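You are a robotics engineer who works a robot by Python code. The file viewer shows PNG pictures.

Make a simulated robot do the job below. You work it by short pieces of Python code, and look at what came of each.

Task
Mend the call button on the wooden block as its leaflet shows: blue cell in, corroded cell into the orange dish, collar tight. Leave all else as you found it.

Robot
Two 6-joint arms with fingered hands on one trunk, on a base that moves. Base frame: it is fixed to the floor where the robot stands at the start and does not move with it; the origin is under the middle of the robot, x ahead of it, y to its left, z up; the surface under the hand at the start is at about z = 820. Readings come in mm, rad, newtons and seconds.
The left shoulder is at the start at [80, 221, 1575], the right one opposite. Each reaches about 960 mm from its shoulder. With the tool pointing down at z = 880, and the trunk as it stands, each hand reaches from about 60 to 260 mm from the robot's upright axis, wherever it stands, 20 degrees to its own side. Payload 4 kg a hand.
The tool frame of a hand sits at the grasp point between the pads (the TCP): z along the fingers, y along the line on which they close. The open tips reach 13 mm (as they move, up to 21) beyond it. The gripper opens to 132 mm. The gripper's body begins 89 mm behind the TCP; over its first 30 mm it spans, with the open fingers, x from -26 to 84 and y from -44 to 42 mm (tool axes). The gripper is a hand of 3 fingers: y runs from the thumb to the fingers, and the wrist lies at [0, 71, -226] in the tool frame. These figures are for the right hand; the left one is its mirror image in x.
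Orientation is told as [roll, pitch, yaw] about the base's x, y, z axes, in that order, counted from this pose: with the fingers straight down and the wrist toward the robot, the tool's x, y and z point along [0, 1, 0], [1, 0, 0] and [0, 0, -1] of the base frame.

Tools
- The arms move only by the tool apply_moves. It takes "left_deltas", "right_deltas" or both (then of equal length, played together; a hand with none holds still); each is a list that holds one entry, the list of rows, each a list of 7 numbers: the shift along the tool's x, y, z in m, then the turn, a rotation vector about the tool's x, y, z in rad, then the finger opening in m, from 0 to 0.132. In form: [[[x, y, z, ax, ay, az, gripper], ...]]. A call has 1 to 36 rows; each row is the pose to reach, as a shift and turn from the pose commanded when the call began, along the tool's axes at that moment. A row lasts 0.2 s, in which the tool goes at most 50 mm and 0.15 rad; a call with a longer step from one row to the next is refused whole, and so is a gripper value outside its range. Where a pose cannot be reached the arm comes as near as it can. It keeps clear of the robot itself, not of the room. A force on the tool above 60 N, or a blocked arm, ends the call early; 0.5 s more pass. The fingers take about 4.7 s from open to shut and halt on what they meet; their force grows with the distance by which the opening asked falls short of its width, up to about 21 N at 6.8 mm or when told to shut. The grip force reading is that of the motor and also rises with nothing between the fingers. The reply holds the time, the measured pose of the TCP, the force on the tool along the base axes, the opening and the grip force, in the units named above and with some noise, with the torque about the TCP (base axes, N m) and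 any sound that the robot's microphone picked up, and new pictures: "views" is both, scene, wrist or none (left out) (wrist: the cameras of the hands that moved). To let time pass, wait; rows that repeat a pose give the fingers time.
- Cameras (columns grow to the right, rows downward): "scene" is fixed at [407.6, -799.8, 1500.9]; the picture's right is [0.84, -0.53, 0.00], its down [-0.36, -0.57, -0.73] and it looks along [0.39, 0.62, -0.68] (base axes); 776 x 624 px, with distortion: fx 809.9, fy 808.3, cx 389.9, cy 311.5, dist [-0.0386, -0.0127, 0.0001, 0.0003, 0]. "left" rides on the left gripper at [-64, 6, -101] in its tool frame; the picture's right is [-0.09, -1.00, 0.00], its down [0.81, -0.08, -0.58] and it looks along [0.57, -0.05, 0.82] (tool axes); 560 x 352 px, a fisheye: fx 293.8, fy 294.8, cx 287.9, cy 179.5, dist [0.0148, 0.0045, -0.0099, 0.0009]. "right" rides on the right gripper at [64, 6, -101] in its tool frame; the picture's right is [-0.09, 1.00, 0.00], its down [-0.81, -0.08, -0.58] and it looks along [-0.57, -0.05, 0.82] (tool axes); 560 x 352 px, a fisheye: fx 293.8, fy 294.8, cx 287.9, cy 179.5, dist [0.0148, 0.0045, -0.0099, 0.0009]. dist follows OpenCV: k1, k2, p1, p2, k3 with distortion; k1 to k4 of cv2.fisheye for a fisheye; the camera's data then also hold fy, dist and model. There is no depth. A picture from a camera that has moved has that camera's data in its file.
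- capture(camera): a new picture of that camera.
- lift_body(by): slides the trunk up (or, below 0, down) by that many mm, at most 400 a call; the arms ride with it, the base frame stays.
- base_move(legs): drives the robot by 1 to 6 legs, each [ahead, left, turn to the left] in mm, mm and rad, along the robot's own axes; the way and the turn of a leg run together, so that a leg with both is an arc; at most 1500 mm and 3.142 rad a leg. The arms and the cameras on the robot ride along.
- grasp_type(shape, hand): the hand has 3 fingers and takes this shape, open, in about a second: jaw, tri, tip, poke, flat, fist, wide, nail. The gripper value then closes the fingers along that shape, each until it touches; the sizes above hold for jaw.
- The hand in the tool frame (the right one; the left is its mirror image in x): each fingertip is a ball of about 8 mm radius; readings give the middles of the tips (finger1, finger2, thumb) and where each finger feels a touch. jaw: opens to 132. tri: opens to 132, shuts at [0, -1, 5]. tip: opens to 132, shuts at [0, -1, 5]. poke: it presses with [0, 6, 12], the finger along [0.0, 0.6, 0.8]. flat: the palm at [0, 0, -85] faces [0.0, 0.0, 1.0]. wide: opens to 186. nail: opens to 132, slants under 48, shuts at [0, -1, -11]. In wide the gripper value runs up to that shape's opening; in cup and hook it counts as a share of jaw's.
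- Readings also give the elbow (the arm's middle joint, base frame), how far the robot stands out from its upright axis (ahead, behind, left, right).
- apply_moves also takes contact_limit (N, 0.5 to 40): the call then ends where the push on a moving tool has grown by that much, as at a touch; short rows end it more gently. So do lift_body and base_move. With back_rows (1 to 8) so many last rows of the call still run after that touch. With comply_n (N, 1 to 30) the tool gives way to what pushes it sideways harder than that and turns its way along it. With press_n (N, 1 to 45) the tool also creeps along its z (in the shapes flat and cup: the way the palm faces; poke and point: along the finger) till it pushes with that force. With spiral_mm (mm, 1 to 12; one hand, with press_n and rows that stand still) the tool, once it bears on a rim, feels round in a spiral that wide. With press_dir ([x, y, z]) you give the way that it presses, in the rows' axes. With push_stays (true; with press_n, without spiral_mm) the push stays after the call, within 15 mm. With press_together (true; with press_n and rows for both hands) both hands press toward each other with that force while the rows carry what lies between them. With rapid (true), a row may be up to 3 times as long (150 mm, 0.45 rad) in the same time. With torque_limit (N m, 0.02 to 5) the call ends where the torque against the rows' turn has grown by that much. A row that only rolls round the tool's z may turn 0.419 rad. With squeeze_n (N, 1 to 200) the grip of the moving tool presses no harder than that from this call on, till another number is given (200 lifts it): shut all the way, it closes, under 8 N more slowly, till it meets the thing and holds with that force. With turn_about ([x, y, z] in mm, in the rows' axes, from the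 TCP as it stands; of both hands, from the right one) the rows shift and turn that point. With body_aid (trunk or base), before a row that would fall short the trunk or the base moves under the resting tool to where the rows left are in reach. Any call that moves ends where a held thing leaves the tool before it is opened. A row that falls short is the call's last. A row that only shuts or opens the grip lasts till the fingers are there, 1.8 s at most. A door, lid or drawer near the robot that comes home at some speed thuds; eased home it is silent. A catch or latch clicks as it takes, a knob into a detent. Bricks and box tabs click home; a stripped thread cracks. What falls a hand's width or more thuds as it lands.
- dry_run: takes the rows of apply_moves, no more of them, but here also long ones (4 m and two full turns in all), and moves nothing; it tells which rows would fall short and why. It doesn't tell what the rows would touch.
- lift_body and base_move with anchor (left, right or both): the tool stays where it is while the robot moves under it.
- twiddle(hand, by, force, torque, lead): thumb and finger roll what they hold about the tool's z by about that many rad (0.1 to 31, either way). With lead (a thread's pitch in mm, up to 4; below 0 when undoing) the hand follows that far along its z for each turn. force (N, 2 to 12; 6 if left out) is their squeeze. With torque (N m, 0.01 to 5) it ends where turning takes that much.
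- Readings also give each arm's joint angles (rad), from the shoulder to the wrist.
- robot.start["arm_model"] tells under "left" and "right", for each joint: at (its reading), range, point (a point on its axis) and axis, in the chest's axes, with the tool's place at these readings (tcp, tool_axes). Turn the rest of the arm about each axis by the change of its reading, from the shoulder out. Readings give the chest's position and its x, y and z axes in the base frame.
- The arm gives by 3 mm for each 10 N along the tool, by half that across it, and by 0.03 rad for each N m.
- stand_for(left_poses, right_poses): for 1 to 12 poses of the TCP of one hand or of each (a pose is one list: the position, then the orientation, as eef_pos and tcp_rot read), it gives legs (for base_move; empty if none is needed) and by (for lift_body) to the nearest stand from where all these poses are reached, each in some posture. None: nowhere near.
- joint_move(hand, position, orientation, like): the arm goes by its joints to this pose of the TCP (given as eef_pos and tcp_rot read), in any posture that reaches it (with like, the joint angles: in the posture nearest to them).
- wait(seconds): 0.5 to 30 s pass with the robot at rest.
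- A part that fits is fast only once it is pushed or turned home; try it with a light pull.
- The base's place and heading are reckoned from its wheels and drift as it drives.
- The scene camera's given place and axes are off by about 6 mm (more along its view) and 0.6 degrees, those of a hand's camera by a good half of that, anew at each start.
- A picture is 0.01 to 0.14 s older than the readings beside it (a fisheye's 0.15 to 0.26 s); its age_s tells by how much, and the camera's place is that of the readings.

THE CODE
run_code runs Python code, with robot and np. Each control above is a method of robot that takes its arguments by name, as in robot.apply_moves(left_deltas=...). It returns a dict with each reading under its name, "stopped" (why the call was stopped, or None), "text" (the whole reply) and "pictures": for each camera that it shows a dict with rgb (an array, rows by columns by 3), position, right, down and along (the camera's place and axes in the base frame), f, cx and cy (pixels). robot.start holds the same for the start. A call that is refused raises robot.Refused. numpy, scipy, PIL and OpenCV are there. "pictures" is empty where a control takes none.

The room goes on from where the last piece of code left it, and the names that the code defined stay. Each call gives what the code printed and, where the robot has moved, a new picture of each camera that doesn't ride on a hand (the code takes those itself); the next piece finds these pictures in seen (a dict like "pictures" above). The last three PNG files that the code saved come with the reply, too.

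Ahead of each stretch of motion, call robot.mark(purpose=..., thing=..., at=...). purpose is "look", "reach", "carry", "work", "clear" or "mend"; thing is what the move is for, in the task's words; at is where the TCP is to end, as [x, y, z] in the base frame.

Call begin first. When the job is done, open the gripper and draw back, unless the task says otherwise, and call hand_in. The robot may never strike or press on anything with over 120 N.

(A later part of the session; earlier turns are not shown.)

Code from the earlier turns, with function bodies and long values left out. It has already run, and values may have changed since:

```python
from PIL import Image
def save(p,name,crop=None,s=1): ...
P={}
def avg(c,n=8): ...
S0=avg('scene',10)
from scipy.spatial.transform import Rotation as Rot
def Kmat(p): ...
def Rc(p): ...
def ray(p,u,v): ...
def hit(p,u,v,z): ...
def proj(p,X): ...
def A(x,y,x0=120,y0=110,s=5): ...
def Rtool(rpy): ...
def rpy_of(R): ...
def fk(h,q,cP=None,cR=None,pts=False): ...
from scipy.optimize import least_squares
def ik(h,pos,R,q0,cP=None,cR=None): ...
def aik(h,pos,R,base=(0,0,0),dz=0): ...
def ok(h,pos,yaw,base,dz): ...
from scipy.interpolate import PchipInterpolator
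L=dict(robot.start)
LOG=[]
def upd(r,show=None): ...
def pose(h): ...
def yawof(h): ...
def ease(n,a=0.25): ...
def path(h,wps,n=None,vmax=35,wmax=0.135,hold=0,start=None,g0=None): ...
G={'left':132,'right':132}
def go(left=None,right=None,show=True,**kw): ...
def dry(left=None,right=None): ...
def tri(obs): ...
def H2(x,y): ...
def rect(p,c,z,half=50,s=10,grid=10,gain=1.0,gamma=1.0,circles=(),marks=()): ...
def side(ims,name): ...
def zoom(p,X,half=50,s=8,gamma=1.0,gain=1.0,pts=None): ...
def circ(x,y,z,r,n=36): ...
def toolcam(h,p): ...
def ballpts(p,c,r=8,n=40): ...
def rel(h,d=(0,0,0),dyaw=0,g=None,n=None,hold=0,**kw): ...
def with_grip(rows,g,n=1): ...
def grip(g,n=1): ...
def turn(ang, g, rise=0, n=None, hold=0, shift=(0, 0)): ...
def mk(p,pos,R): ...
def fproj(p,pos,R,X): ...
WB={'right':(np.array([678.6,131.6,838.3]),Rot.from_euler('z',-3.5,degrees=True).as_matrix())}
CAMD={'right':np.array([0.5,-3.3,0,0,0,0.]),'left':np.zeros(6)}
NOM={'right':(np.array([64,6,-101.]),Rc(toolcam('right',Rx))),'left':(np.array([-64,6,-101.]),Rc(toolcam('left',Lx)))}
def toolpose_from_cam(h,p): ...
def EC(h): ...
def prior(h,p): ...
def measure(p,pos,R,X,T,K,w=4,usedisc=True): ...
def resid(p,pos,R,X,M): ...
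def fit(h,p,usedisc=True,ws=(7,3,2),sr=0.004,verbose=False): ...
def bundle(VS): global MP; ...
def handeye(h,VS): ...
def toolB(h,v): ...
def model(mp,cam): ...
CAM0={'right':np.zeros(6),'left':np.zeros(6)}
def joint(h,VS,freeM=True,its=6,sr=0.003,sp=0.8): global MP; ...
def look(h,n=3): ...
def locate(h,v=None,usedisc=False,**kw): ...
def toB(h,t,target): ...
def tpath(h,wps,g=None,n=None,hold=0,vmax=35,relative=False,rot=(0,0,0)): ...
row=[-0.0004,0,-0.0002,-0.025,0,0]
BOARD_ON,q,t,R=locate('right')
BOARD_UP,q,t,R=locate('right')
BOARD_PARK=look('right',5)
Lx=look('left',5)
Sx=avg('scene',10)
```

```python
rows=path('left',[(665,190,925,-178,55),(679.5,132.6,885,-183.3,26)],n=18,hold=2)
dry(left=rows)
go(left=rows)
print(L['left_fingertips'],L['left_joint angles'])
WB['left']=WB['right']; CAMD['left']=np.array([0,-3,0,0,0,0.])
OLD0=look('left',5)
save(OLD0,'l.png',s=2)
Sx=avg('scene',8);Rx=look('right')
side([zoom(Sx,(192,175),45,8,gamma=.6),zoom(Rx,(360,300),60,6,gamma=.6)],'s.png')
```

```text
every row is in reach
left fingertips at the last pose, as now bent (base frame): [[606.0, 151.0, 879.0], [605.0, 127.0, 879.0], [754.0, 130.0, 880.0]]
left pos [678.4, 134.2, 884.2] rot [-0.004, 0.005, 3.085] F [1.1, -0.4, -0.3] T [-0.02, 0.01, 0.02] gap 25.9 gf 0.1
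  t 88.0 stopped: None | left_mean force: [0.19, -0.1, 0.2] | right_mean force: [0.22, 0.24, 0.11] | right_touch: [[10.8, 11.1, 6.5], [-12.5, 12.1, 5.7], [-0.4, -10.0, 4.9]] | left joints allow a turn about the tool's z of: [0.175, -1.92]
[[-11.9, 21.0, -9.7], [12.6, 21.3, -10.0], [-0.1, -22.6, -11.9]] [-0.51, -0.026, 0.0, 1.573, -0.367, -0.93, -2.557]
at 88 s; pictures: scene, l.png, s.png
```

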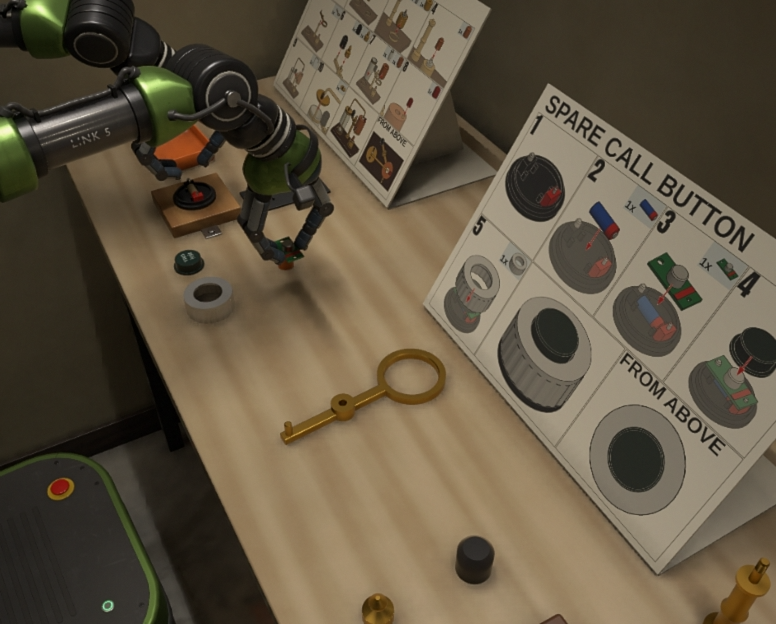

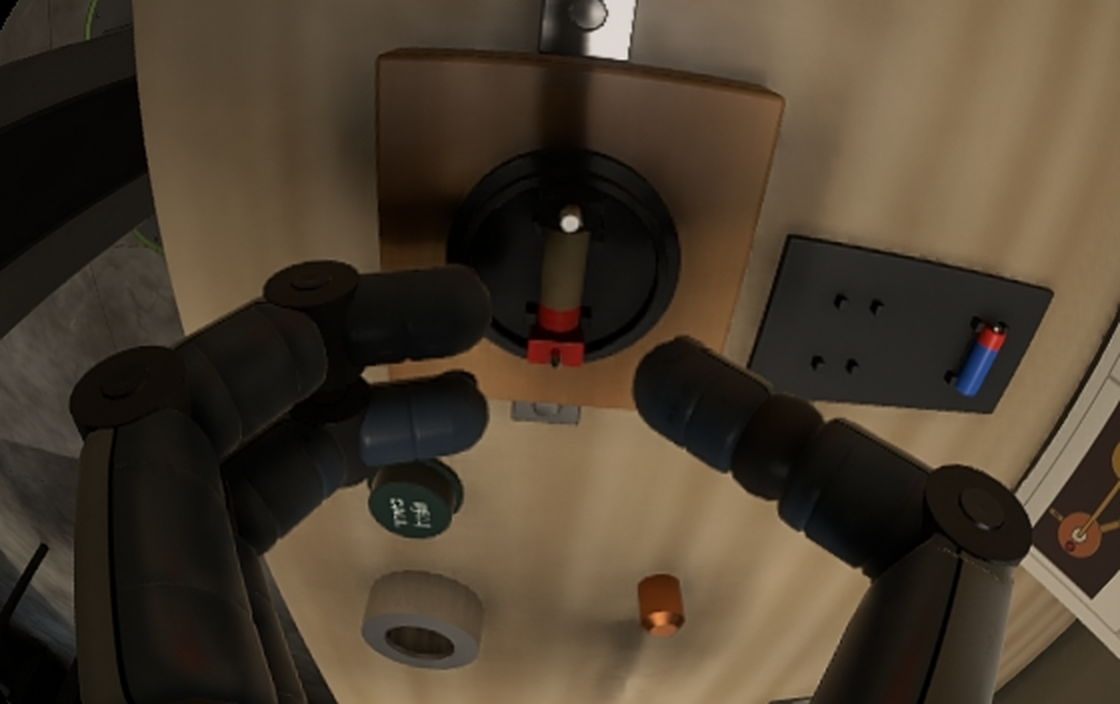

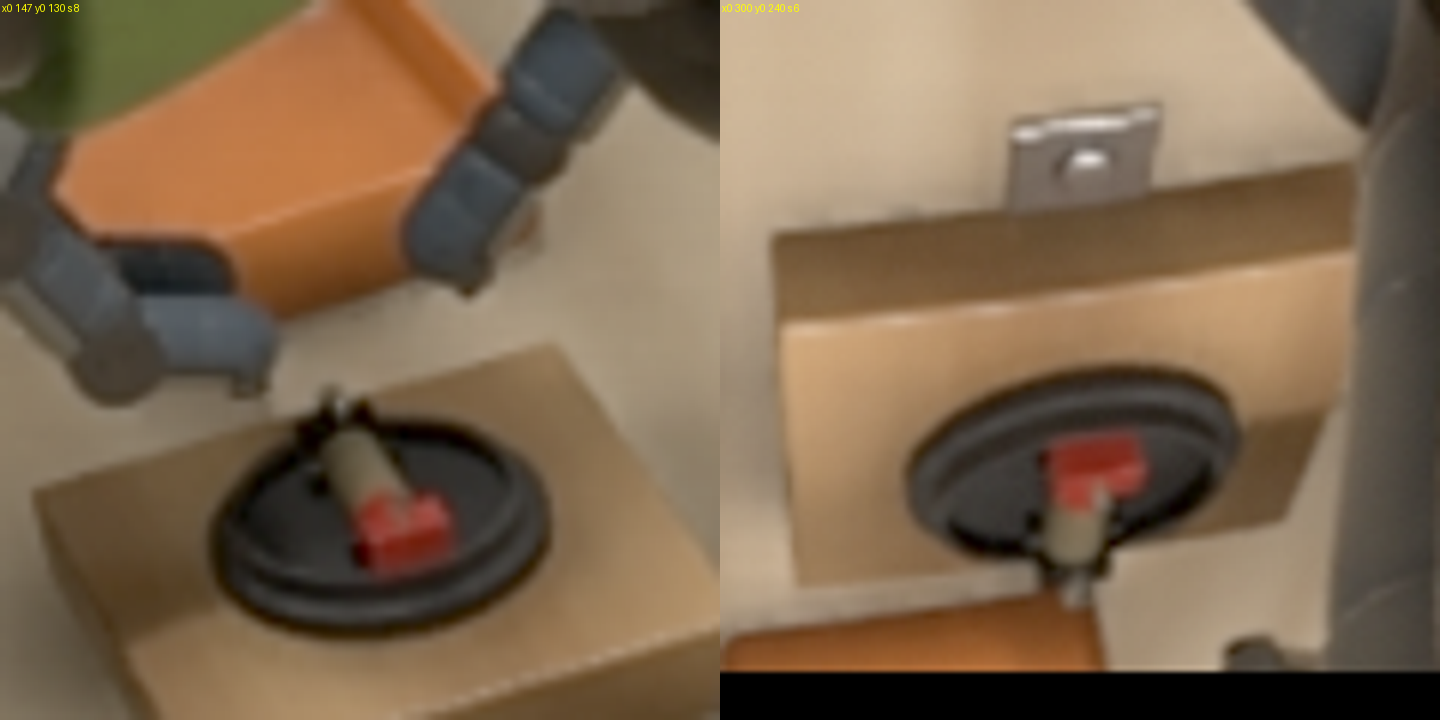

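```python
for r in LOG:
    if r.get('right_touch') is not None or True:
        tp=np.array(r['right_fingertips']); print(r['t'],r['right_finger_gap'],r['right_finger_force'],tp.tolist(),round((tp[0,1]+tp[1,1])/2-tp[2,1]-r['right_finger_gap'],1),r.get('right_touch'))
v,q,t,R=locate('left',OLD0,ws=(9,5,3,2))
side([zoom(q,(0,0,12),60,6,gamma=.4,gain=1.2),rect(q,(0,0),12,30,12,5,gamma=.4,gain=1.2)],'a.png')
side([rect(q,(0,0),19.2,30,12,5,gamma=.4,gain=1.2),rect(q,(128,-23),-12,45,8,5,gamma=.5,gain=1.2)],'b.png')
side([zoom(S0,(538,186),36,10,gamma=.6),zoom(S0,(648,318),36,10)],'c.png')
```

```text
6.8 94.0 0.1 [[11.2, 55.6, 5.0], [-12.1, 55.3, 5.4], [-0.4, -57.4, 3.8]] 18.8 None
9.5 94.0 0.0 [[11.2, 55.6, 5.0], [-12.1, 55.3, 5.4], [-0.4, -57.4, 3.8]] 18.8 None
10.8 94.0 0.0 [[11.2, 55.6, 5.0], [-12.1, 55.3, 5.4], [-0.4, -57.4, 3.8]] 18.8 None
12.5 81.2 0.1 [[11.5, 47.7, 5.3], [-12.2, 47.8, 5.8], [0.3, -48.4, 4.3]] 15.0 None
16.0 52.1 7.9 [[12.2, 33.9, 4.8], [-11.4, 34.1, 5.4], [-0.5, -34.6, 4.3]] 16.5 [[8.7, 28.4, 4.9], [-9.1, 28.8, 4.4], [0.1, -28.1, 3.5]]
18.5 51.5 21.0 [[12.2, 33.9, 4.8], [-11.4, 34.1, 5.4], [-0.2, -32.6, 3.0]] 15.1 [[9.6, 28.8, 4.8], [-10.0, 29.4, 4.4], [-0.1, -27.6, 2.4]]
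21.2 51.5 21.0 [[12.2, 33.9, 4.8], [-11.4, 34.1, 5.4], [-0.2, -32.6, 3.0]] 15.1 [[9.2, 28.4, 4.8], [-10.4, 28.5, 4.6], [-0.1, -28.7, 3.5]]
24.0 51.5 21.1 [[12.2, 33.9, 4.8], [-11.4, 34.1, 5.4], [-0.2, -32.6, 3.0]] 15.1 [[8.9, 28.6, 4.6], [-10.6, 28.4, 3.9], [-0.5, -29.0, 3.4]]
29.7 66.2 0.0 [[12.9, 41.1, 4.7], [-12.1, 40.8, 5.1], [0.1, -41.5, 3.8]] 16.2 None
31.1 51.6 21.0 [[12.2, 33.9, 5.0], [-11.5, 35.3, 4.2], [0.2, -33.2, 3.2]] 16.2 [[9.7, 29.4, 5.3], [-8.8, 30.2, 5.4], [-0.5, -26.8, 3.0]]
33.6 51.3 20.9 [[12.2, 33.9, 5.0], [-11.7, 34.1, 4.7], [-0.4, -34.0, 3.8]] 16.7 [[9.3, 29.2, 4.5], [-8.8, 27.9, 4.9], [-0.5, -28.2, 4.0]]
36.0 51.4 21.0 [[12.2, 33.9, 5.0], [-11.7, 34.1, 4.7], [-0.4, -34.0, 3.8]] 16.6 [[9.9, 29.4, 4.9], [-9.0, 30.3, 4.6], [-0.5, -27.5, 3.8]]
37.7 51.4 20.8 [[12.2, 33.9, 5.0], [-11.7, 34.1, 4.7], [-0.4, -34.0, 3.8]] 16.6 [[10.2, 29.3, 5.4], [-9.3, 30.5, 4.8], [-1.0, -28.3, 4.6]]
45.0 51.6 20.9 [[11.6, 35.0, 5.0], [-11.7, 34.1, 4.7], [-0.1, -32.5, 4.3]] 15.4 [[10.3, 30.1, 5.2], [-10.2, 28.9, 5.1], [0.7, -26.8, 3.9]]
47.4 51.6 20.5 [[11.6, 35.0, 5.0], [-11.7, 34.1, 4.7], [-0.1, -32.5, 4.3]] 15.4 [[9.4, 30.2, 5.2], [-10.1, 29.0, 4.6], [0.5, -28.0, 4.2]]
48.6 51.5 20.8 [[11.6, 35.0, 5.0], [-11.7, 34.1, 4.7], [0.3, -34.3, 3.2]] 17.3 [[8.8, 30.0, 4.4], [-9.6, 29.1, 5.5], [0.4, -27.8, 4.2]]
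50.6 51.5 21.5 [[11.6, 34.3, 5.2], [-11.7, 34.1, 4.7], [0.3, -34.3, 3.2]] 17.0 [[9.5, 28.6, 4.5], [-9.7, 28.6, 4.9], [0.1, -28.1, 3.6]]
52.6 51.5 21.3 [[11.6, 34.3, 5.2], [-11.7, 34.1, 4.7], [0.6, -34.3, 2.8]] 17.0 [[9.2, 29.8, 5.3], [-10.1, 28.5, 5.0], [0.8, -27.0, 3.8]]
54.9 51.5 21.3 [[11.6, 34.3, 5.2], [-11.7, 34.1, 4.7], [0.6, -34.3, 2.8]] 17.0 [[8.5, 30.7, 6.0], [-9.9, 28.6, 5.4], [0.8, -28.1, 4.6]]
57.4 51.6 20.7 [[11.6, 34.3, 5.2], [-11.7, 34.1, 4.7], [0.6, -34.3, 2.8]] 16.9 [[8.8, 30.0, 4.4], [-10.1, 28.0, 4.3], [0.8, -27.5, 4.0]]
59.4 51.6 21.5 [[11.6, 34.3, 5.2], [-11.7, 34.1, 4.7], [0.6, -34.3, 2.8]] 16.9 [[8.8, 29.6, 5.0], [-9.8, 29.1, 4.9], [0.9, -28.6, 4.3]]
60.5 68.8 0.0 [[12.1, 41.3, 5.1], [-12.7, 42.6, 4.7], [0.2, -43.9, 3.6]] 17.0 None
63.1 50.6 0.1 [[11.2, 32.7, 5.1], [-12.0, 33.4, 5.1], [-0.4, -33.5, 4.3]] 15.9 None
64.8 38.1 0.2 [[12.0, 26.7, 4.5], [-12.1, 26.8, 5.2], [-0.4, -27.4, 3.7]] 16.0 None
66.0 28.5 5.8 [[11.7, 22.3, 5.5], [-12.3, 21.3, 5.5], [-0.3, -22.3, 4.1]] 15.6 [[8.0, 16.6, 5.9], [-8.1, 16.7, 5.7], [-1.4, -15.7, 3.9]]
68.0 28.3 5.8 [[11.7, 22.3, 5.5], [-12.3, 21.3, 5.5], [-0.3, -22.3, 4.1]] 15.8 [[8.3, 17.0, 6.6], [-7.6, 16.5, 5.1], [-1.6, -15.8, 4.9]]
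69.7 28.3 6.5 [[11.7, 22.3, 5.5], [-12.3, 21.3, 5.5], [-0.3, -22.3, 4.1]] 15.8 [[7.4, 17.2, 6.5], [-7.6, 17.0, 6.3], [-1.2, -16.0, 5.1]]
71.6 28.4 5.7 [[11.7, 22.3, 5.5], [-12.3, 21.3, 5.5], [-0.3, -22.3, 4.1]] 15.7 [[7.6, 16.9, 5.7], [-7.3, 16.5, 5.5], [-1.6, -15.6, 5.6]]
72.8 41.4 0.1 [[12.5, 29.5, 5.6], [-12.8, 29.2, 5.6], [-0.2, -30.4, 4.2]] 18.4 None
74.9 34.5 0.1 [[12.5, 25.0, 4.9], [-12.0, 25.1, 5.6], [0.0, -26.5, 4.1]] 17.0 None
76.9 29.4 0.2 [[12.0, 23.5, 5.7], [-12.3, 23.2, 4.7], [-0.2, -23.3, 3.9]] 17.3 [[12.9, 22.1, 14.8], None, None]
78.2 22.2 4.7 [[12.4, 17.6, 5.2], [-12.0, 18.4, 4.6], [0.9, -17.8, 2.6]] 13.6 [[10.1, 10.5, 6.0], [-12.3, 10.7, 4.3], [-0.2, -11.8, 4.3]]
80.0 22.1 4.5 [[11.9, 17.0, 4.6], [-12.0, 18.4, 4.6], [0.9, -17.8, 2.6]] 13.4 [[11.0, 11.8, 5.1], [-11.8, 11.5, 5.1], [0.0, -11.2, 5.8]]
82.7 22.1 5.5 [[11.9, 17.0, 4.6], [-12.0, 18.4, 4.6], [0.9, -17.8, 2.6]] 13.4 [[11.8, 10.7, 5.2], [-12.1, 10.9, 4.9], [-0.8, -10.6, 6.1]]
83.6 22.1 5.3 [[11.9, 17.0, 4.6], [-12.0, 18.4, 4.6], [0.9, -17.8, 2.6]] 13.4 [[11.6, 10.8, 5.2], [-12.0, 10.9, 5.0], [-0.3, -11.0, 6.1]]
88.0 22.2 4.9 [[11.8, 17.9, 4.5], [-12.0, 18.4, 4.6], [0.3, -16.9, 2.3]] 12.8 [[10.8, 11.1, 6.5], [-12.5, 12.1, 5.7], [-0.4, -10.0, 4.9]]
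n 91 med 0.05 d [-1.106 -0.416 -5.669] [ 7.7  0.1 12.7]
left tool in block [ 0.08  1.92 40.93] [  -0.77    0.25 -179.23]
at 88 s; pictures: a.png, b.png, c.png
```

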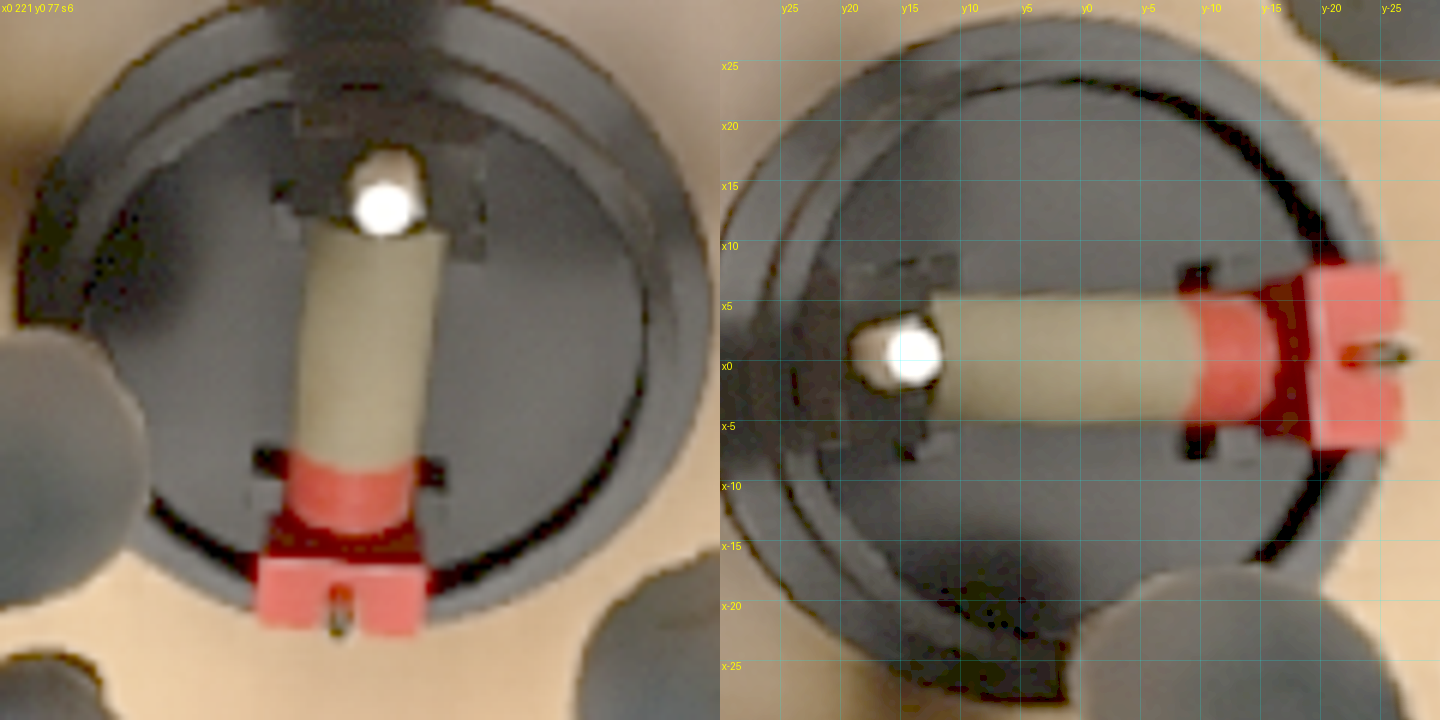

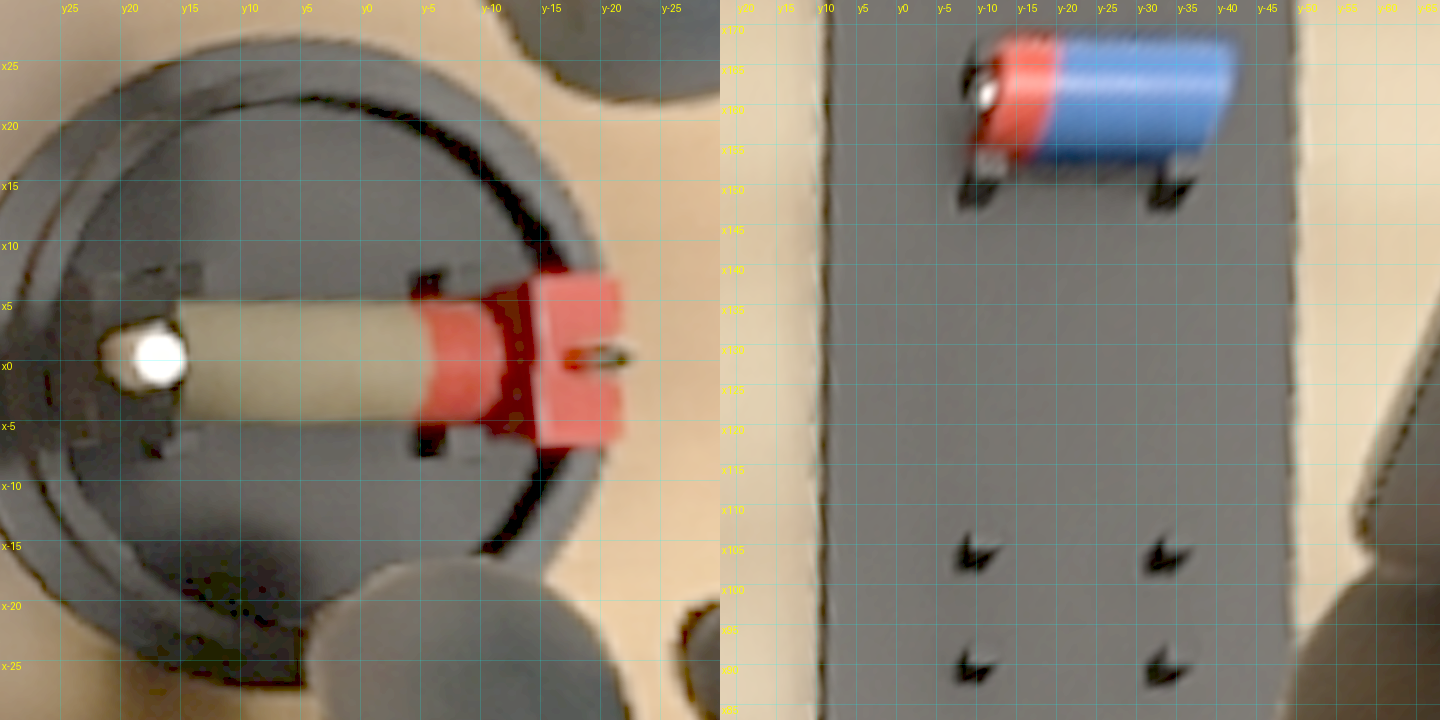

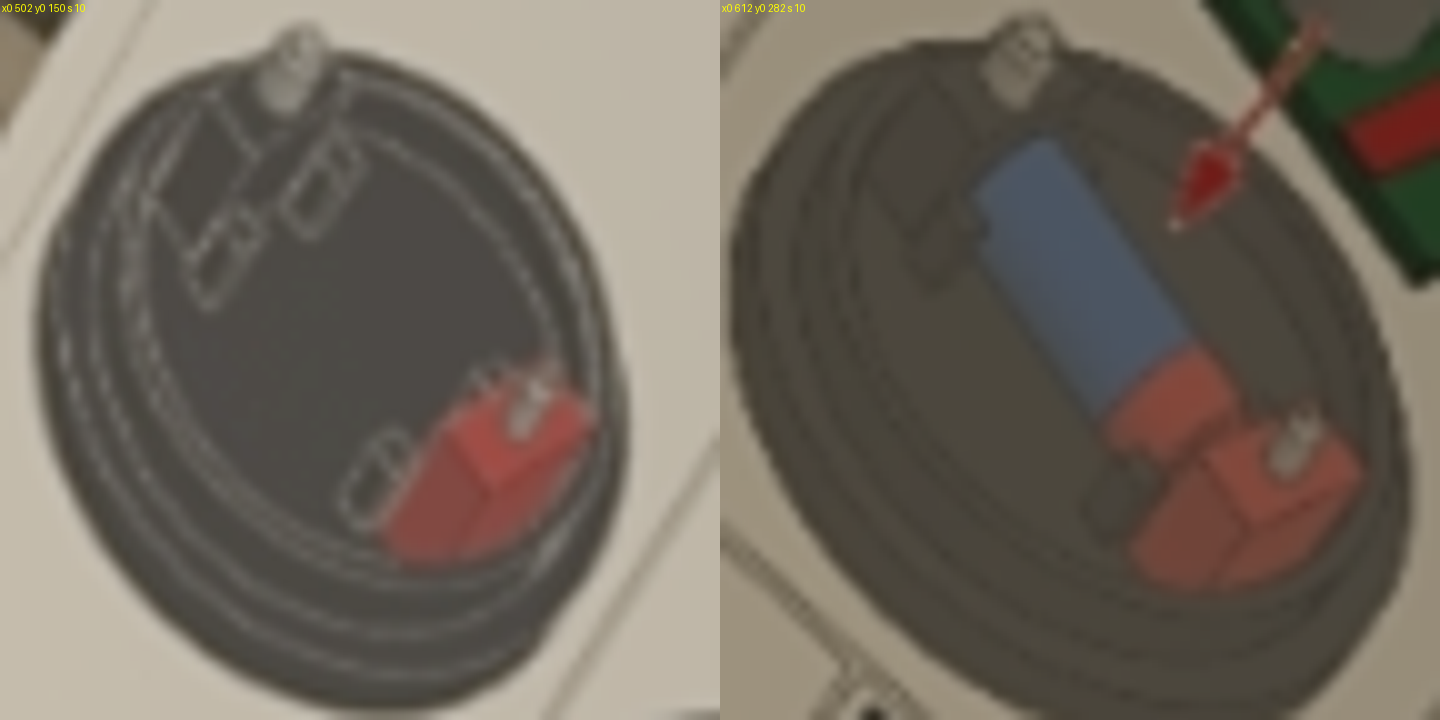

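```python
def tc(h,p): return mk(p,*EC(h))
pr=P['right'];pl=P['left']
side([zoom(pr,(478,160),60,6,gamma=.5),zoom(pl,(88,165),60,6,gamma=.5)],'a.png')
side([zoom(pr,(115,215),60,6,gamma=.5),zoom(pl,(468,218),60,6,gamma=.5)],'b.png')
im=Image.fromarray((np.clip((BOARD_PARK['rgb']/255.)**.55,0,1)*255).astype(np.uint8)).resize((1680,1056),Image.BICUBIC);im.save('c.png')
```

```text
at 88 s; pictures: a.png, b.png, c.png
```

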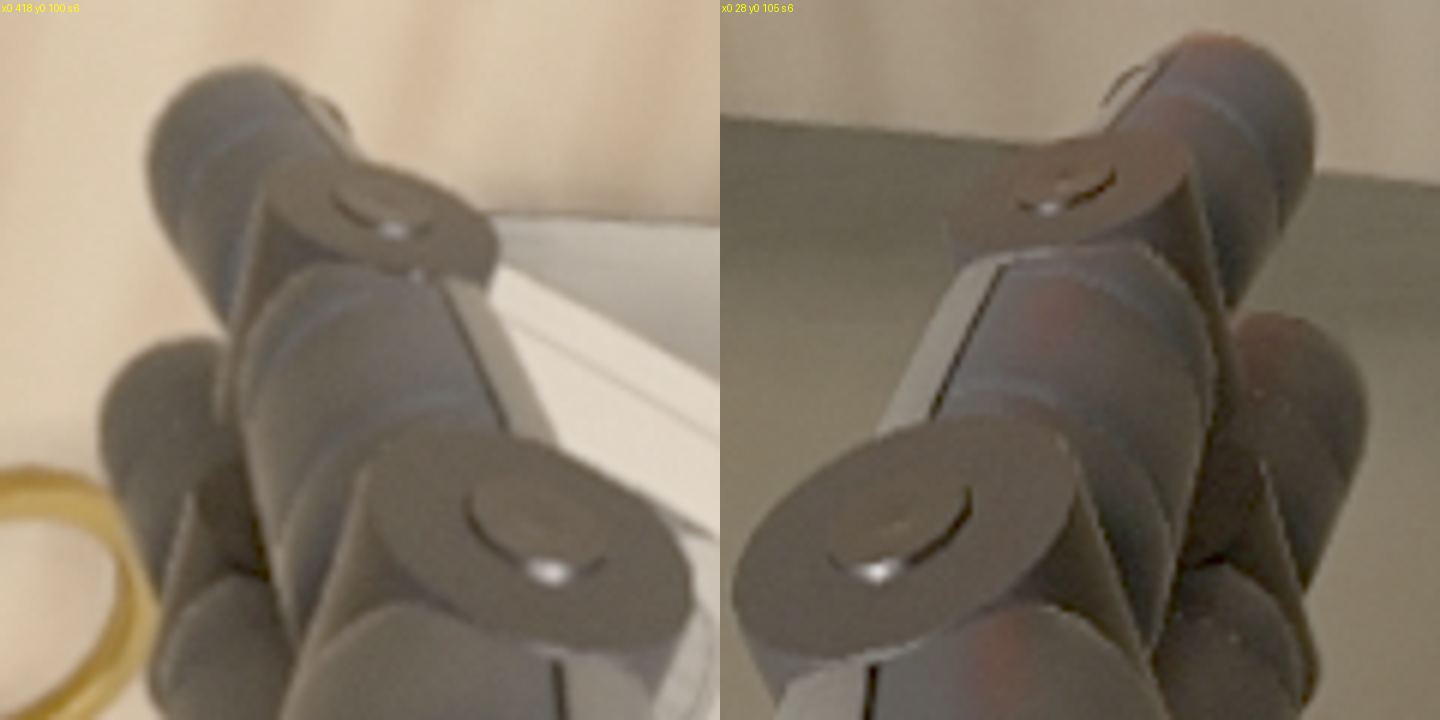

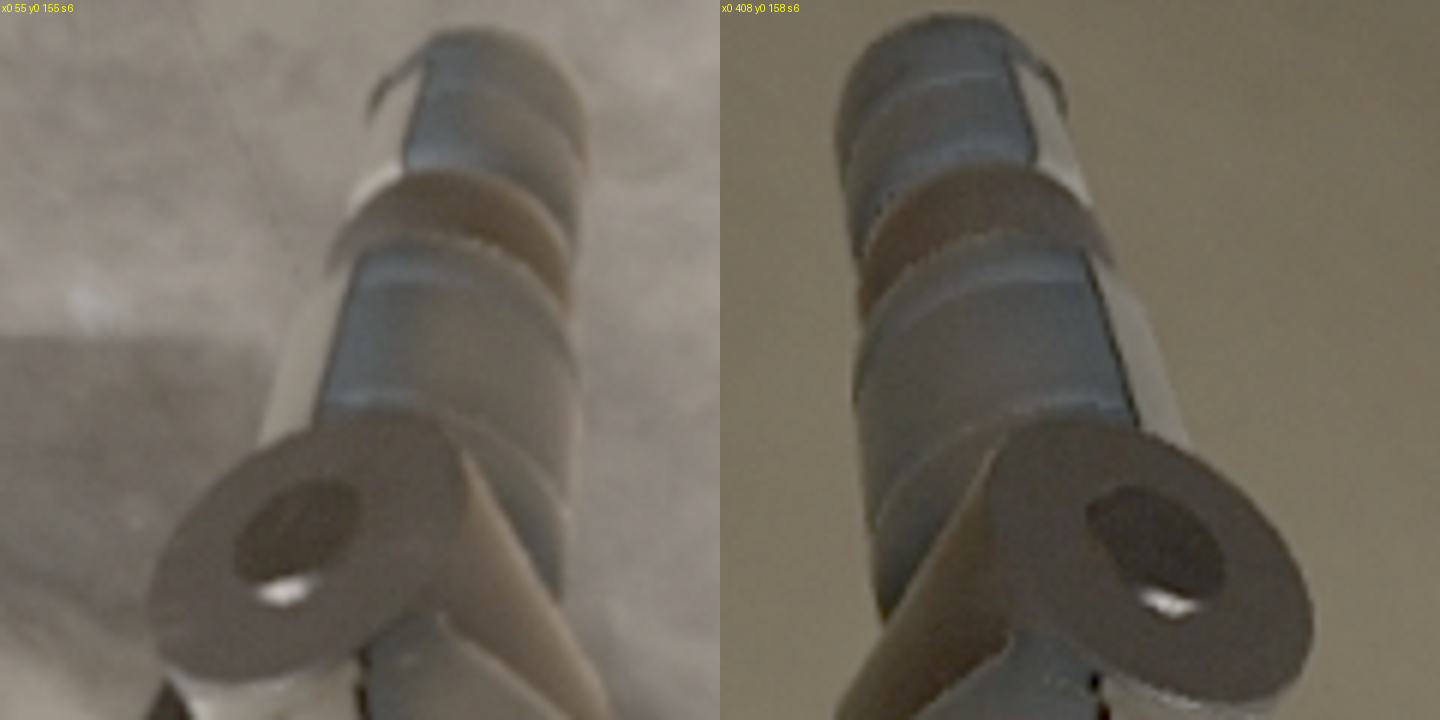

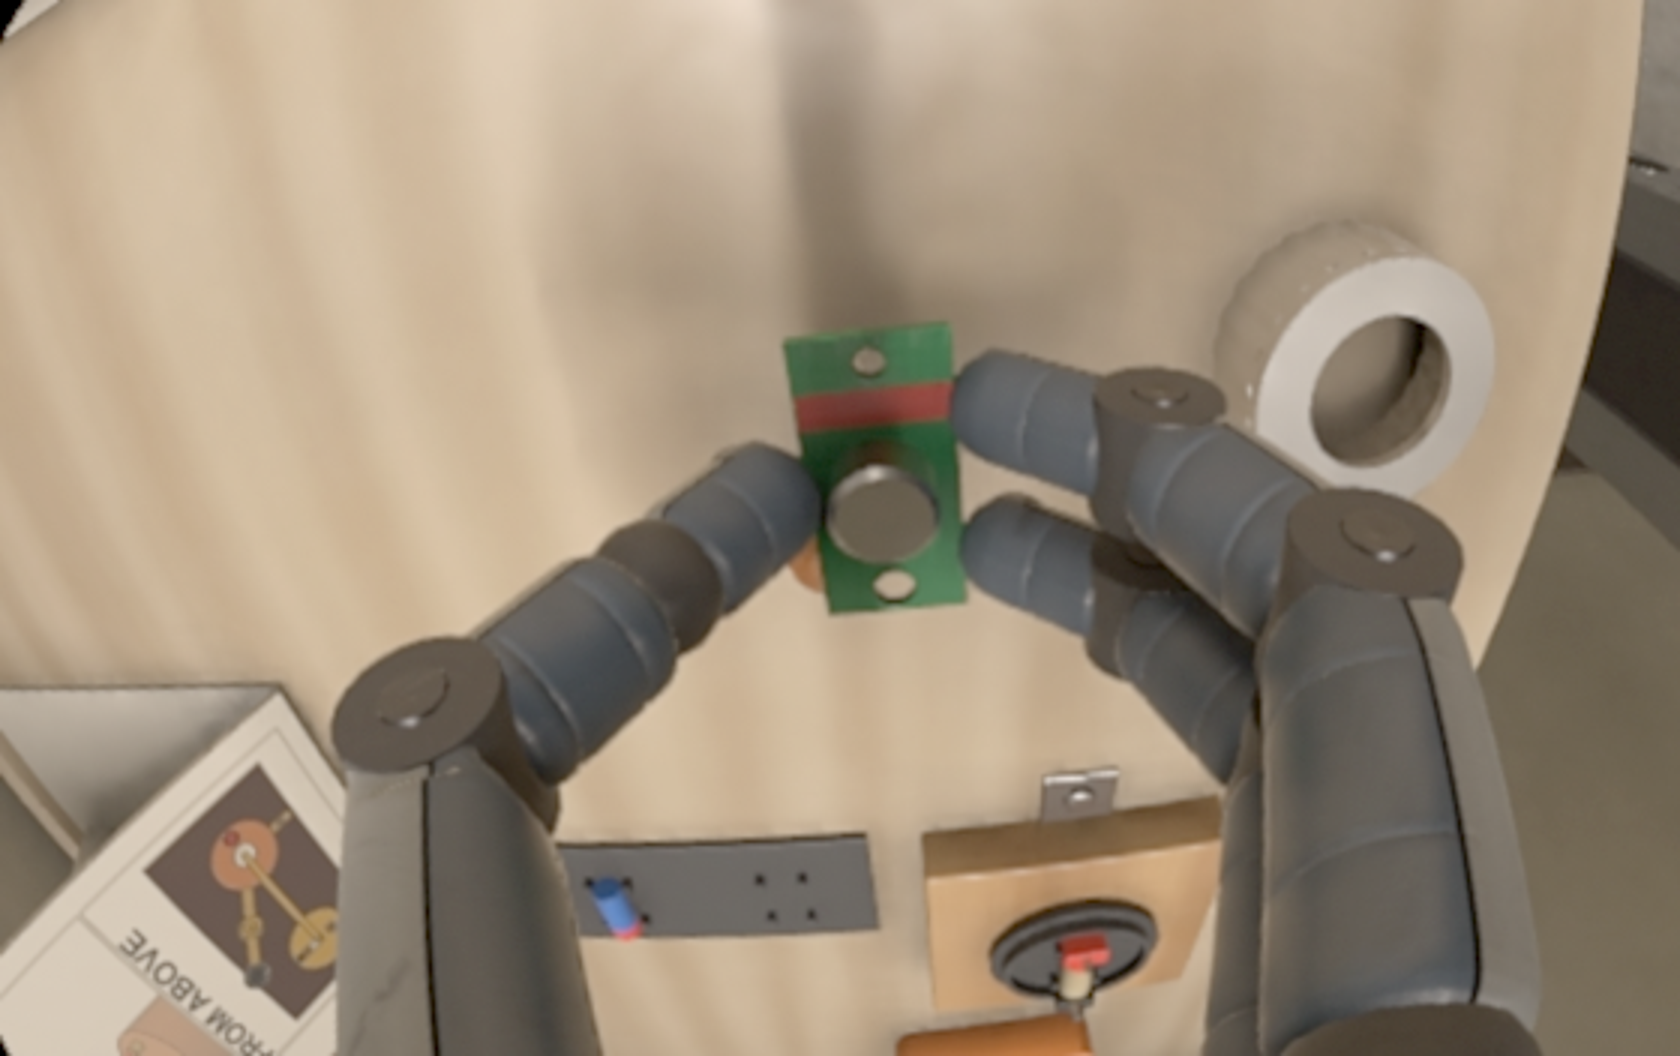

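```python
def Z(x0,y0,s): return lambda x,y:(x0+x/s-.5,y0+y/s-.5)
ra,la,rb,lb=Z(418,100,6),Z(28,105,6),Z(55,155,6),Z(408,158,6)
qr=tc('right',pr)
def atx(q,uv,x): d=ray(q,*uv);return q['position']+d*(x-q['position'][0])/d[0]
def near(q,uv,c): d=ray(q,*uv);return q['position']+d*((np.array(c)-q['position'])@d)
pairs=[(atx(qr,ra(391,229),21.5),la(327,208),(1,1)),(atx(qr,ra(551,573),22.5),la(158,571),(1,1)),(atx(qr,rb(285,592),12),lb(452,604),(1,1))]
for a,b,c,w in[(ra(146,165),la(596,135),(12,74,5),(1,.1)),(ra(250,64),la(485,32),(12,74,5),(.1,1)),(ra(99,430),la(648,410),(-12,74,5),(1,.1)),(ra(190,337),la(548,312),(-12,74,5),(.1,1)),(rb(478,27),lb(238,12),(0,-75,4),(.1,1)),(rb(590,145),lb(114,135),(0,-75,4),(1,.1))]:
    X=near(qr,a,c);print('silhouette rel. tip centre',(X-c).round(1),np.linalg.norm(X-c).round(1));pairs.append((X,b,w))
XL=np.array([p[0]*[-1,1,1] for p in pairs]);UL=np.array([p[1] for p in pairs]);WL=np.array([p[2] for p in pairs])
def fL(x): return ((fproj(pl,NOM['left'][0]+x[:3],Rot.from_rotvec(x[3:]).as_matrix()@NOM['left'][1],XL)-UL)*WL).ravel()/0.4
# orientation from the block view
def fR(x):
    Rr=Rot.from_rotvec(x[3:]).as_matrix()@NOM['left'][1];_,Rw=toolpose_from_cam('left',OLD0)
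    return Rot.from_matrix(WB['left'][1]@OLD0['B'][1]@Rr.T@Rw.T).as_rotvec()/[.003,.003,.01]
s=least_squares(lambda x:np.r_[fL(x),fR(x),x[3:]/0.005],np.zeros(6),x_scale=[1,1,1,.005,.005,.005]);print(s.x[:3],s.x[3:]*1000,(s.fun).round(1))
CAMD['left']=s.x.copy();CAM0['left']=s.x.copy()
v,q,t,R=locate('left',OLD0)
z3=Z(0,0,3);qb=tc('right',BOARD_PARK)
print('finger joints',atx(qb,z3(1160,396),21),atx(qb,z3(1373,543),22),'thumb',atx(qb,z3(418,703),11.5),atx(qb,z3(665,583),0))
print('disc radii',np.linalg.norm(atx(qb,z3(1225,405),21)-atx(qb,z3(1097,390),21))/2,np.linalg.norm(atx(qb,z3(1462,565),22)-atx(qb,z3(1287,525),22))/2,np.linalg.norm(atx(qb,z3(334,725),11.5)-atx(qb,z3(502,680),11.5))/2)
```

```text
silhouette rel. tip centre [-1.3 -7.2  3.5] 8.1
silhouette rel. tip centre [6.9 0.1 2.8] 7.5
silhouette rel. tip centre [-0.8 -7.   3.5] 7.8
silhouette rel. tip centre [7.  0.3 4.2] 8.2
silhouette rel. tip centre [7.8 0.3 4.3] 8.9
silhouette rel. tip centre [-3.2  7.3  2.8] 8.5
[ 1.451 -2.549  4.653] [ 4.869 -6.435 -0.862] [ 3.1 -1.4 -2.5  0.7 -0.4  0.7  0.5  0.   0.2 -0.1  0.5 -0.   0.3  0.9 -0.4 -1.  -0.4 -0.1  0.5  1.6  1.2  1.  -1.3 -0.2]
n 91 med 0.06 d [-0.729  0.954 -1.035] [ 1.5  4.5 12. ]
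left tool in block [-0.04  2.65 45.94] [  -0.41   -0.01 -179.27]
finger joints [ 21.     32.619 -13.935] [ 22.     43.212 -45.536] thumb [ 11.5   -45.535 -45.713] [  0.    -28.247 -13.337]
disc radii 7.3435184231283195 8.109410581134059 9.359473994534676
at 88 s; pictures: none, as the robot has not moved
```

```python
def hand_pts(gap):
    y=gap/2+8.3; dy=y-18.4; Pn=[];Rn=[];Nm=[]
    def chain(pts,rs,name,x):
        for i in range(len(pts)-1):
            for u in np.linspace(0,1,5)[:-1]:
                a=np.array(pts[i])*(1-u)+np.array(pts[i+1])*u;Pn.append([x,*a]);Rn.append(rs[i]*(1-u)+rs[i+1]*u);Nm.append('%s%d.%d'%(name,i,u*4))
    for x,nm in((12,'A'),(-12,'B')):
        chain([(y-.3,5.2),(32.6+.9*dy,-14),(43.2+.55*dy,-45.5),(33,-95)],[7.8,9,10.5,11],nm,x)
        for sx in(-4.5,0,4.5):
            Pn.append([x+sx,y-1.3,14.5]);Rn.append(.4);Nm.append(nm+'nail');Pn.append([x+sx,y+4,13]);Rn.append(.4);Nm.append(nm+'nail')
    chain([(-y-.3,3.8),(-28.2-.9*dy,-13.3),(-45.5-.55*dy,-45.7),(-33,-95)],[8.4,9,12,12],'T',0)
    for sx in(-5,0,5):
        Pn.append([sx,-y,13.5]);Rn.append(.4);Nm.append('Tnail');Pn.append([sx,-y-5,13]);Rn.append(.4);Nm.append('Tnail')
    return np.array(Pn),np.array(Rn),Nm
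def sbox(X,c,hs): q=np.abs(X-c)-hs;return np.linalg.norm(np.maximum(q,0),axis=1)+np.minimum(q.max(1),0)
def scyl(X,c,r0,r1,z0,z1):
    r=np.hypot(X[:,0]-c[0],X[:,1]-c[1]);return sbox(np.c_[r,X[:,2]],np.array([(r0+r1)/2,(z0+z1)/2]),np.array([(r1-r0)/2,(z1-z0)/2]))
def obst(X):
    Y=X.copy();Y[:,:2]=np.abs(Y[:,:2])
    return {'floor':np.minimum(scyl(X,(0,0),-26,26,-5,8),X[:,2]),'ring':scyl(X,(0,0),23.2,26,0,11.3),'stud':sbox(Y,np.array([7,12,9]),np.array([1.5,1.5,4])),
      'post':sbox(Y,np.array([0,18.4,10]),np.array([7,3.6,9.2])),'pin':scyl(Y,(0,18.5),-2.5,2.5,0,25.5)}
ZC=13.1
def grasp(beta,s,yp,zt,za,reff=12.7):
    # family with thumb on +x, free finger toward +y (block frame)
    T=np.array([np.sqrt((reff+.3)**2-(zt-ZC)**2),yp+s/2,zt]);Aa=np.array([-np.sqrt((reff-.3)**2-(za-ZC)**2),yp-s/2,za])
    D=np.linalg.norm(T-Aa);d=np.sqrt(D*D-144-1.96);gap=d-16.6
    Tt=np.array([0,-d/2-.3,3.8]);At=np.array([12,d/2-.3,5.2]);Bt=At*[-1,1,1]
    ut=(Tt-At)/D;vt=Bt-At;vt-=ut*(vt@ut);vt/=np.linalg.norm(vt)
    u=(T-Aa)/D;v=np.cross([0,0,1.],u);v/=np.linalg.norm(v);w=np.cross(u,v);b=np.radians(beta);vv=np.cos(b)*v+np.sin(b)*w
    R=np.array([u,vv,np.cross(u,vv)]).T@np.array([ut,vt,np.cross(ut,vt)])
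    return Aa-R@At,R,gap
def clear(t,R,gap,k=4):
    Pn,Rn,Nm=hand_pts(gap);X=t+Pn@R.T;out=[]
    for n,dv in obst(X).items():
        dv=dv-Rn
        for f in 'ATB':
            ix=[i for i in range(len(Nm)) if Nm[i][0]==f];j=ix[np.argmin(dv[ix])];out.append((round(float(dv[j]),1),n,Nm[j]))
    return sorted(out)[:k]
for beta in(45,50,55,60):
  for s,yp in((2,-1),(4,-1),(2,0)):
    t,R,gap=grasp(beta,s,yp,18.2,17.2)
    print(beta,s,yp,'gap',round(gap,1),'tcp',t.round(1),np.degrees(rpy_of(R)).round(0));print('   shut',clear(t,R,gap));print('   open',clear(t,R,gap+7))
```

```text
45 2 -1 gap 3.9 tcp [ 2.8 -0.3 24.7] [-43. -22. 165.]
   shut [(-1.4, 'floor', 'Tnail'), (-0.8, 'floor', 'Anail'), (-0.5, 'pin', 'B0.0'), (2.2, 'stud', 'A0.0')]
   open [(-2.7, 'floor', 'Tnail'), (0.5, 'floor', 'Anail'), (0.5, 'ring', 'T0.1'), (1.1, 'pin', 'B0.0')]
45 4 -1 gap 4.2 tcp [ 2.7 -0.1 24.7] [-43. -21. 170.]
   shut [(-1.4, 'floor', 'Tnail'), (-0.8, 'floor', 'Anail'), (-0.1, 'pin', 'B0.0'), (1.4, 'stud', 'A0.0')]
   open [(-2.6, 'floor', 'Tnail'), (0.5, 'floor', 'Anail'), (0.5, 'ring', 'T0.1'), (1.2, 'ring', 'Anail')]
45 2 0 gap 3.9 tcp [ 2.8  0.7 24.7] [-43. -22. 165.]
   shut [(-1.4, 'floor', 'Tnail'), (-0.8, 'floor', 'Anail'), (-0.7, 'pin', 'B0.0'), (2.0, 'stud', 'Anail')]
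   open [(-2.7, 'floor', 'Tnail'), (0.5, 'floor', 'Anail'), (0.6, 'ring', 'T0.1'), (0.9, 'pin', 'B0.0')]
50 2 -1 gap 3.9 tcp [ 2.9 -0.9 24.7] [-48. -23. 168.]
   shut [(-1.1, 'floor', 'Tnail'), (-0.4, 'floor', 'Anail'), (1.0, 'pin', 'Bnail'), (2.2, 'stud', 'A0.0')]
   open [(-2.5, 'floor', 'Tnail'), (0.1, 'ring', 'T0.1'), (1.0, 'floor', 'Anail'), (1.5, 'ring', 'Anail')]
50 4 -1 gap 4.2 tcp [ 2.8 -0.7 24.7] [-48. -23. 173.]
   shut [(-1.1, 'floor', 'Tnail'), (-0.4, 'floor', 'Anail'), (1.4, 'stud', 'A0.0'), (1.5, 'pin', 'B0.0')]
   open [(-2.5, 'floor', 'Tnail'), (0.1, 'ring', 'T0.1'), (1.0, 'floor', 'Anail'), (1.3, 'ring', 'Anail')]
50 2 0 gap 3.9 tcp [ 2.9  0.1 24.7] [-48. -23. 168.]
   shut [(-1.1, 'floor', 'Tnail'), (-0.4, 'floor', 'Anail'), (0.6, 'pin', 'Bnail'), (2.1, 'stud', 'Anail')]
   open [(-2.5, 'floor', 'Tnail'), (0.3, 'ring', 'T0.1'), (1.0, 'floor', 'Anail'), (1.4, 'ring', 'Anail')]
55 2 -1 gap 3.9 tcp [ 2.9 -1.5 24.6] [-53. -25. 170.]
   shut [(-0.8, 'floor', 'Tnail'), (0.0, 'floor', 'Anail'), (1.4, 'pin', 'Bnail'), (1.5, 'ring', 'T0.2')]
   open [(-2.3, 'floor', 'Tnail'), (-0.6, 'ring', 'T0.2'), (1.5, 'floor', 'Anail'), (1.8, 'ring', 'Anail')]
55 4 -1 gap 4.2 tcp [ 2.9 -1.3 24.7] [-53. -24. 175.]
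   shut [(-0.8, 'floor', 'Tnail'), (0.0, 'floor', 'Anail'), (1.4, 'stud', 'A0.0'), (1.6, 'ring', 'T0.2')]
   open [(-2.2, 'floor', 'Tnail'), (-0.5, 'ring', 'T0.2'), (1.5, 'floor', 'Anail'), (1.6, 'ring', 'Anail')]
55 2 0 gap 3.9 tcp [ 2.9 -0.5 24.6] [-53. -25. 170.]
   shut [(-0.8, 'floor', 'Tnail'), (0.0, 'floor', 'Anail'), (0.9, 'pin', 'Bnail'), (1.7, 'ring', 'T0.2')]
   open [(-2.3, 'floor', 'Tnail'), (-0.5, 'ring', 'T0.2'), (1.5, 'floor', 'Anail'), (1.7, 'ring', 'Anail')]
60 2 -1 gap 3.9 tcp [ 3.  -2.1 24.6] [-58. -26. 172.]
   shut [(-0.4, 'floor', 'Tnail'), (0.5, 'floor', 'Anail'), (0.7, 'ring', 'T0.3'), (2.2, 'stud', 'A0.0')]
   open [(-1.9, 'floor', 'Tnail'), (-1.4, 'ring', 'T0.2'), (2.0, 'floor', 'Anail'), (2.2, 'ring', 'Anail')]
60 4 -1 gap 4.2 tcp [ 3.  -1.8 24.6] [-59. -25. 177.]
   shut [(-0.4, 'floor', 'Tnail'), (0.5, 'floor', 'Anail'), (0.8, 'ring', 'T0.3'), (1.4, 'stud', 'A0.0')]
   open [(-1.9, 'floor', 'Tnail'), (-1.3, 'ring', 'T0.2'), (2.0, 'floor', 'Anail'), (2.0, 'ring', 'Anail')]
60 2 0 gap 3.9 tcp [ 3.  -1.1 24.6] [-58. -26. 172.]
   shut [(-0.4, 'floor', 'Tnail'), (0.5, 'floor', 'Anail'), (0.7, 'ring', 'T0.3'), (2.0, 'stud', 'Tnail')]
   open [(-1.9, 'floor', 'Tnail'), (-1.3, 'ring', 'T0.2'), (2.0, 'floor', 'Anail'), (2.1, 'ring', 'Anail')]
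at 88 s; pictures: none, as the robot has not moved
```

```python
from scipy.spatial.transform import Slerp
def opath(h,wps,n=None,vmax=32,wmax=0.115,hold=0):
    p0,Rs=pose(h);Ps=np.array([[*p0,G[h]]]+[[*w[0],w[2]] for w in wps],float);RR=Rot.from_matrix([Rs]+[w[1] for w in wps])
    ang=(RR[1:]*RR[:-1].inv()).magnitude()
    s=np.r_[0,np.cumsum(np.maximum(np.linalg.norm(np.diff(Ps[:,:3],axis=0),axis=1)/vmax,ang/wmax)+1e-3)];s/=s[-1]
    f=PchipInterpolator(s,Ps);sl=Slerp(s,RR);uu=np.linspace(0,1,400);Xs=f(uu);Rr=sl(uu)
    c=np.r_[0,np.cumsum(np.maximum(np.linalg.norm(np.diff(Xs[:,:3],axis=0),axis=1)/vmax,(Rr[1:]*Rr[:-1].inv()).magnitude()/wmax)+1e-7)]
    if n is None:n=int(min(36-hold,max(2,np.ceil(c[-1]*1.22))))
    rows=[];prev=np.zeros(3)
    for u in ease(n):
        x=min(1,np.interp(u*c[-1],c,uu));w=f(x);rv=Rot.from_matrix(Rs.T@sl(x).as_matrix()).as_rotvec()
        a=np.linalg.norm(rv)
        if a>1 and np.linalg.norm(rv*(1-2*np.pi/a)-prev)<np.linalg.norm(rv-prev): rv=rv*(1-2*np.pi/a)
        prev=rv;rows.append([float(k) for k in(*(Rs.T@(w[:3]-p0)/1000),*rv,np.clip(w[3],0,132)/1000)])
    return rows+[rows[-1]]*hold
def W_(h,t,R=None): o,Rb=WB[h];return (o+Rb@np.array(t,float)) if R is None else (o+Rb@np.array(t,float),Rb@R)
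for a in[(52,3,-.5,20.5,18),(50,3,0,20.3,17.9),(50,3,-1,20.3,17.9),(54,3,0,20,17.6)]:
    t,R,gap=grasp(*a);print(a,round(gap,1),t.round(1),np.degrees(rpy_of(R)).round(1));print('   ',clear(t,R,gap-3,5));print('   ',clear(t,R,8,5))
tG,RG,gapG=grasp(52,3,-.5,20.3,17.9)
Rz=lambda d:Rot.from_euler('z',d,degrees=True).as_matrix()
pw,Rw=W_('left',tG+[0,0,22],RG)
R_BOARD=pose('right')[1]
rr=opath('right',[((660,-240,892),Rz(-38)@R_BOARD,10)],n=9)
lr=opath('left',[(pw+[0,0,25],Rw,30),(pw,Rw,8)],n=24)
dry(right=rr);dry(left=lr,right=rr+[rr[-1]]*15)
print('wrist',pw+Rw@[0,71,-226],'cam',pw+Rw@NOM['left'][0])
```

```text
(52, 3, -0.5, 20.5, 18) 2.3 [ 2.2 -0.6 26.3] [-50.9 -21.7 170.8]
    [(-0.0, 'floor', 'Anail'), (0.5, 'pin', 'Bnail'), (1.7, 'stud', 'A0.0'), (1.9, 'floor', 'Tnail'), (2.5, 'stud', 'Tnail')]
    [(0.3, 'floor', 'Tnail'), (1.6, 'floor', 'Anail'), (2.5, 'ring', 'Anail'), (3.0, 'ring', 'T0.2'), (3.8, 'stud', 'Tnail')]
(50, 3, 0, 20.3, 17.9) 2.5 [ 2.2  0.1 26.2] [-48.8 -21.1 169.9]
    [(-0.3, 'floor', 'Anail'), (0.1, 'pin', 'Bnail'), (1.6, 'floor', 'Tnail'), (1.9, 'stud', 'Tnail'), (2.1, 'stud', 'A0.0')]
    [(0.0, 'floor', 'Tnail'), (1.3, 'floor', 'Anail'), (2.4, 'ring', 'Anail'), (3.2, 'ring', 'T0.2'), (3.4, 'pin', 'B0.0')]
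(50, 3, -1, 20.3, 17.9) 2.5 [ 2.2 -0.9 26.2] [-48.8 -21.1 169.9]
    [(-0.3, 'floor', 'Anail'), (0.7, 'pin', 'Bnail'), (1.2, 'stud', 'A0.0'), (1.6, 'floor', 'Tnail'), (2.5, 'stud', 'Tnail')]
    [(0.0, 'floor', 'Tnail'), (1.3, 'floor', 'Anail'), (2.5, 'ring', 'Anail'), (3.1, 'ring', 'T0.2'), (3.7, 'pin', 'B0.0')]
(54, 3, 0, 20, 17.6) 2.9 [ 2.2 -0.3 25.9] [-52.9 -21.9 172. ]
    [(-0.3, 'floor', 'Anail'), (0.6, 'pin', 'Bnail'), (1.6, 'floor', 'Tnail'), (2.0, 'stud', 'A0.0'), (2.0, 'stud', 'Tnail')]
    [(0.0, 'floor', 'Tnail'), (1.3, 'floor', 'Anail'), (2.4, 'ring', 'Anail'), (2.4, 'ring', 'T0.2'), (3.4, 'stud', 'Tnail')]
every row is in reach
right fingertips at the last pose, as now bent (base frame): [[638.0, -237.0, 887.0], [654.0, -219.0, 887.0], [672.0, -251.0, 888.0]]
every row is in reach
left fingertips at the last pose, as now bent (base frame): [[669.0, 136.0, 909.0], [659.0, 122.0, 892.0], [703.0, 119.0, 886.0]]
right fingertips at the last pose, as now bent (base frame): [[638.0, -237.0, 887.0], [654.0, -219.0, 887.0], [672.0, -251.0, 888.0]]
wrist [ 631.529  -35.983 1046.021] cam [709.302  87.405 994.323]
at 88 s; pictures: scene
```

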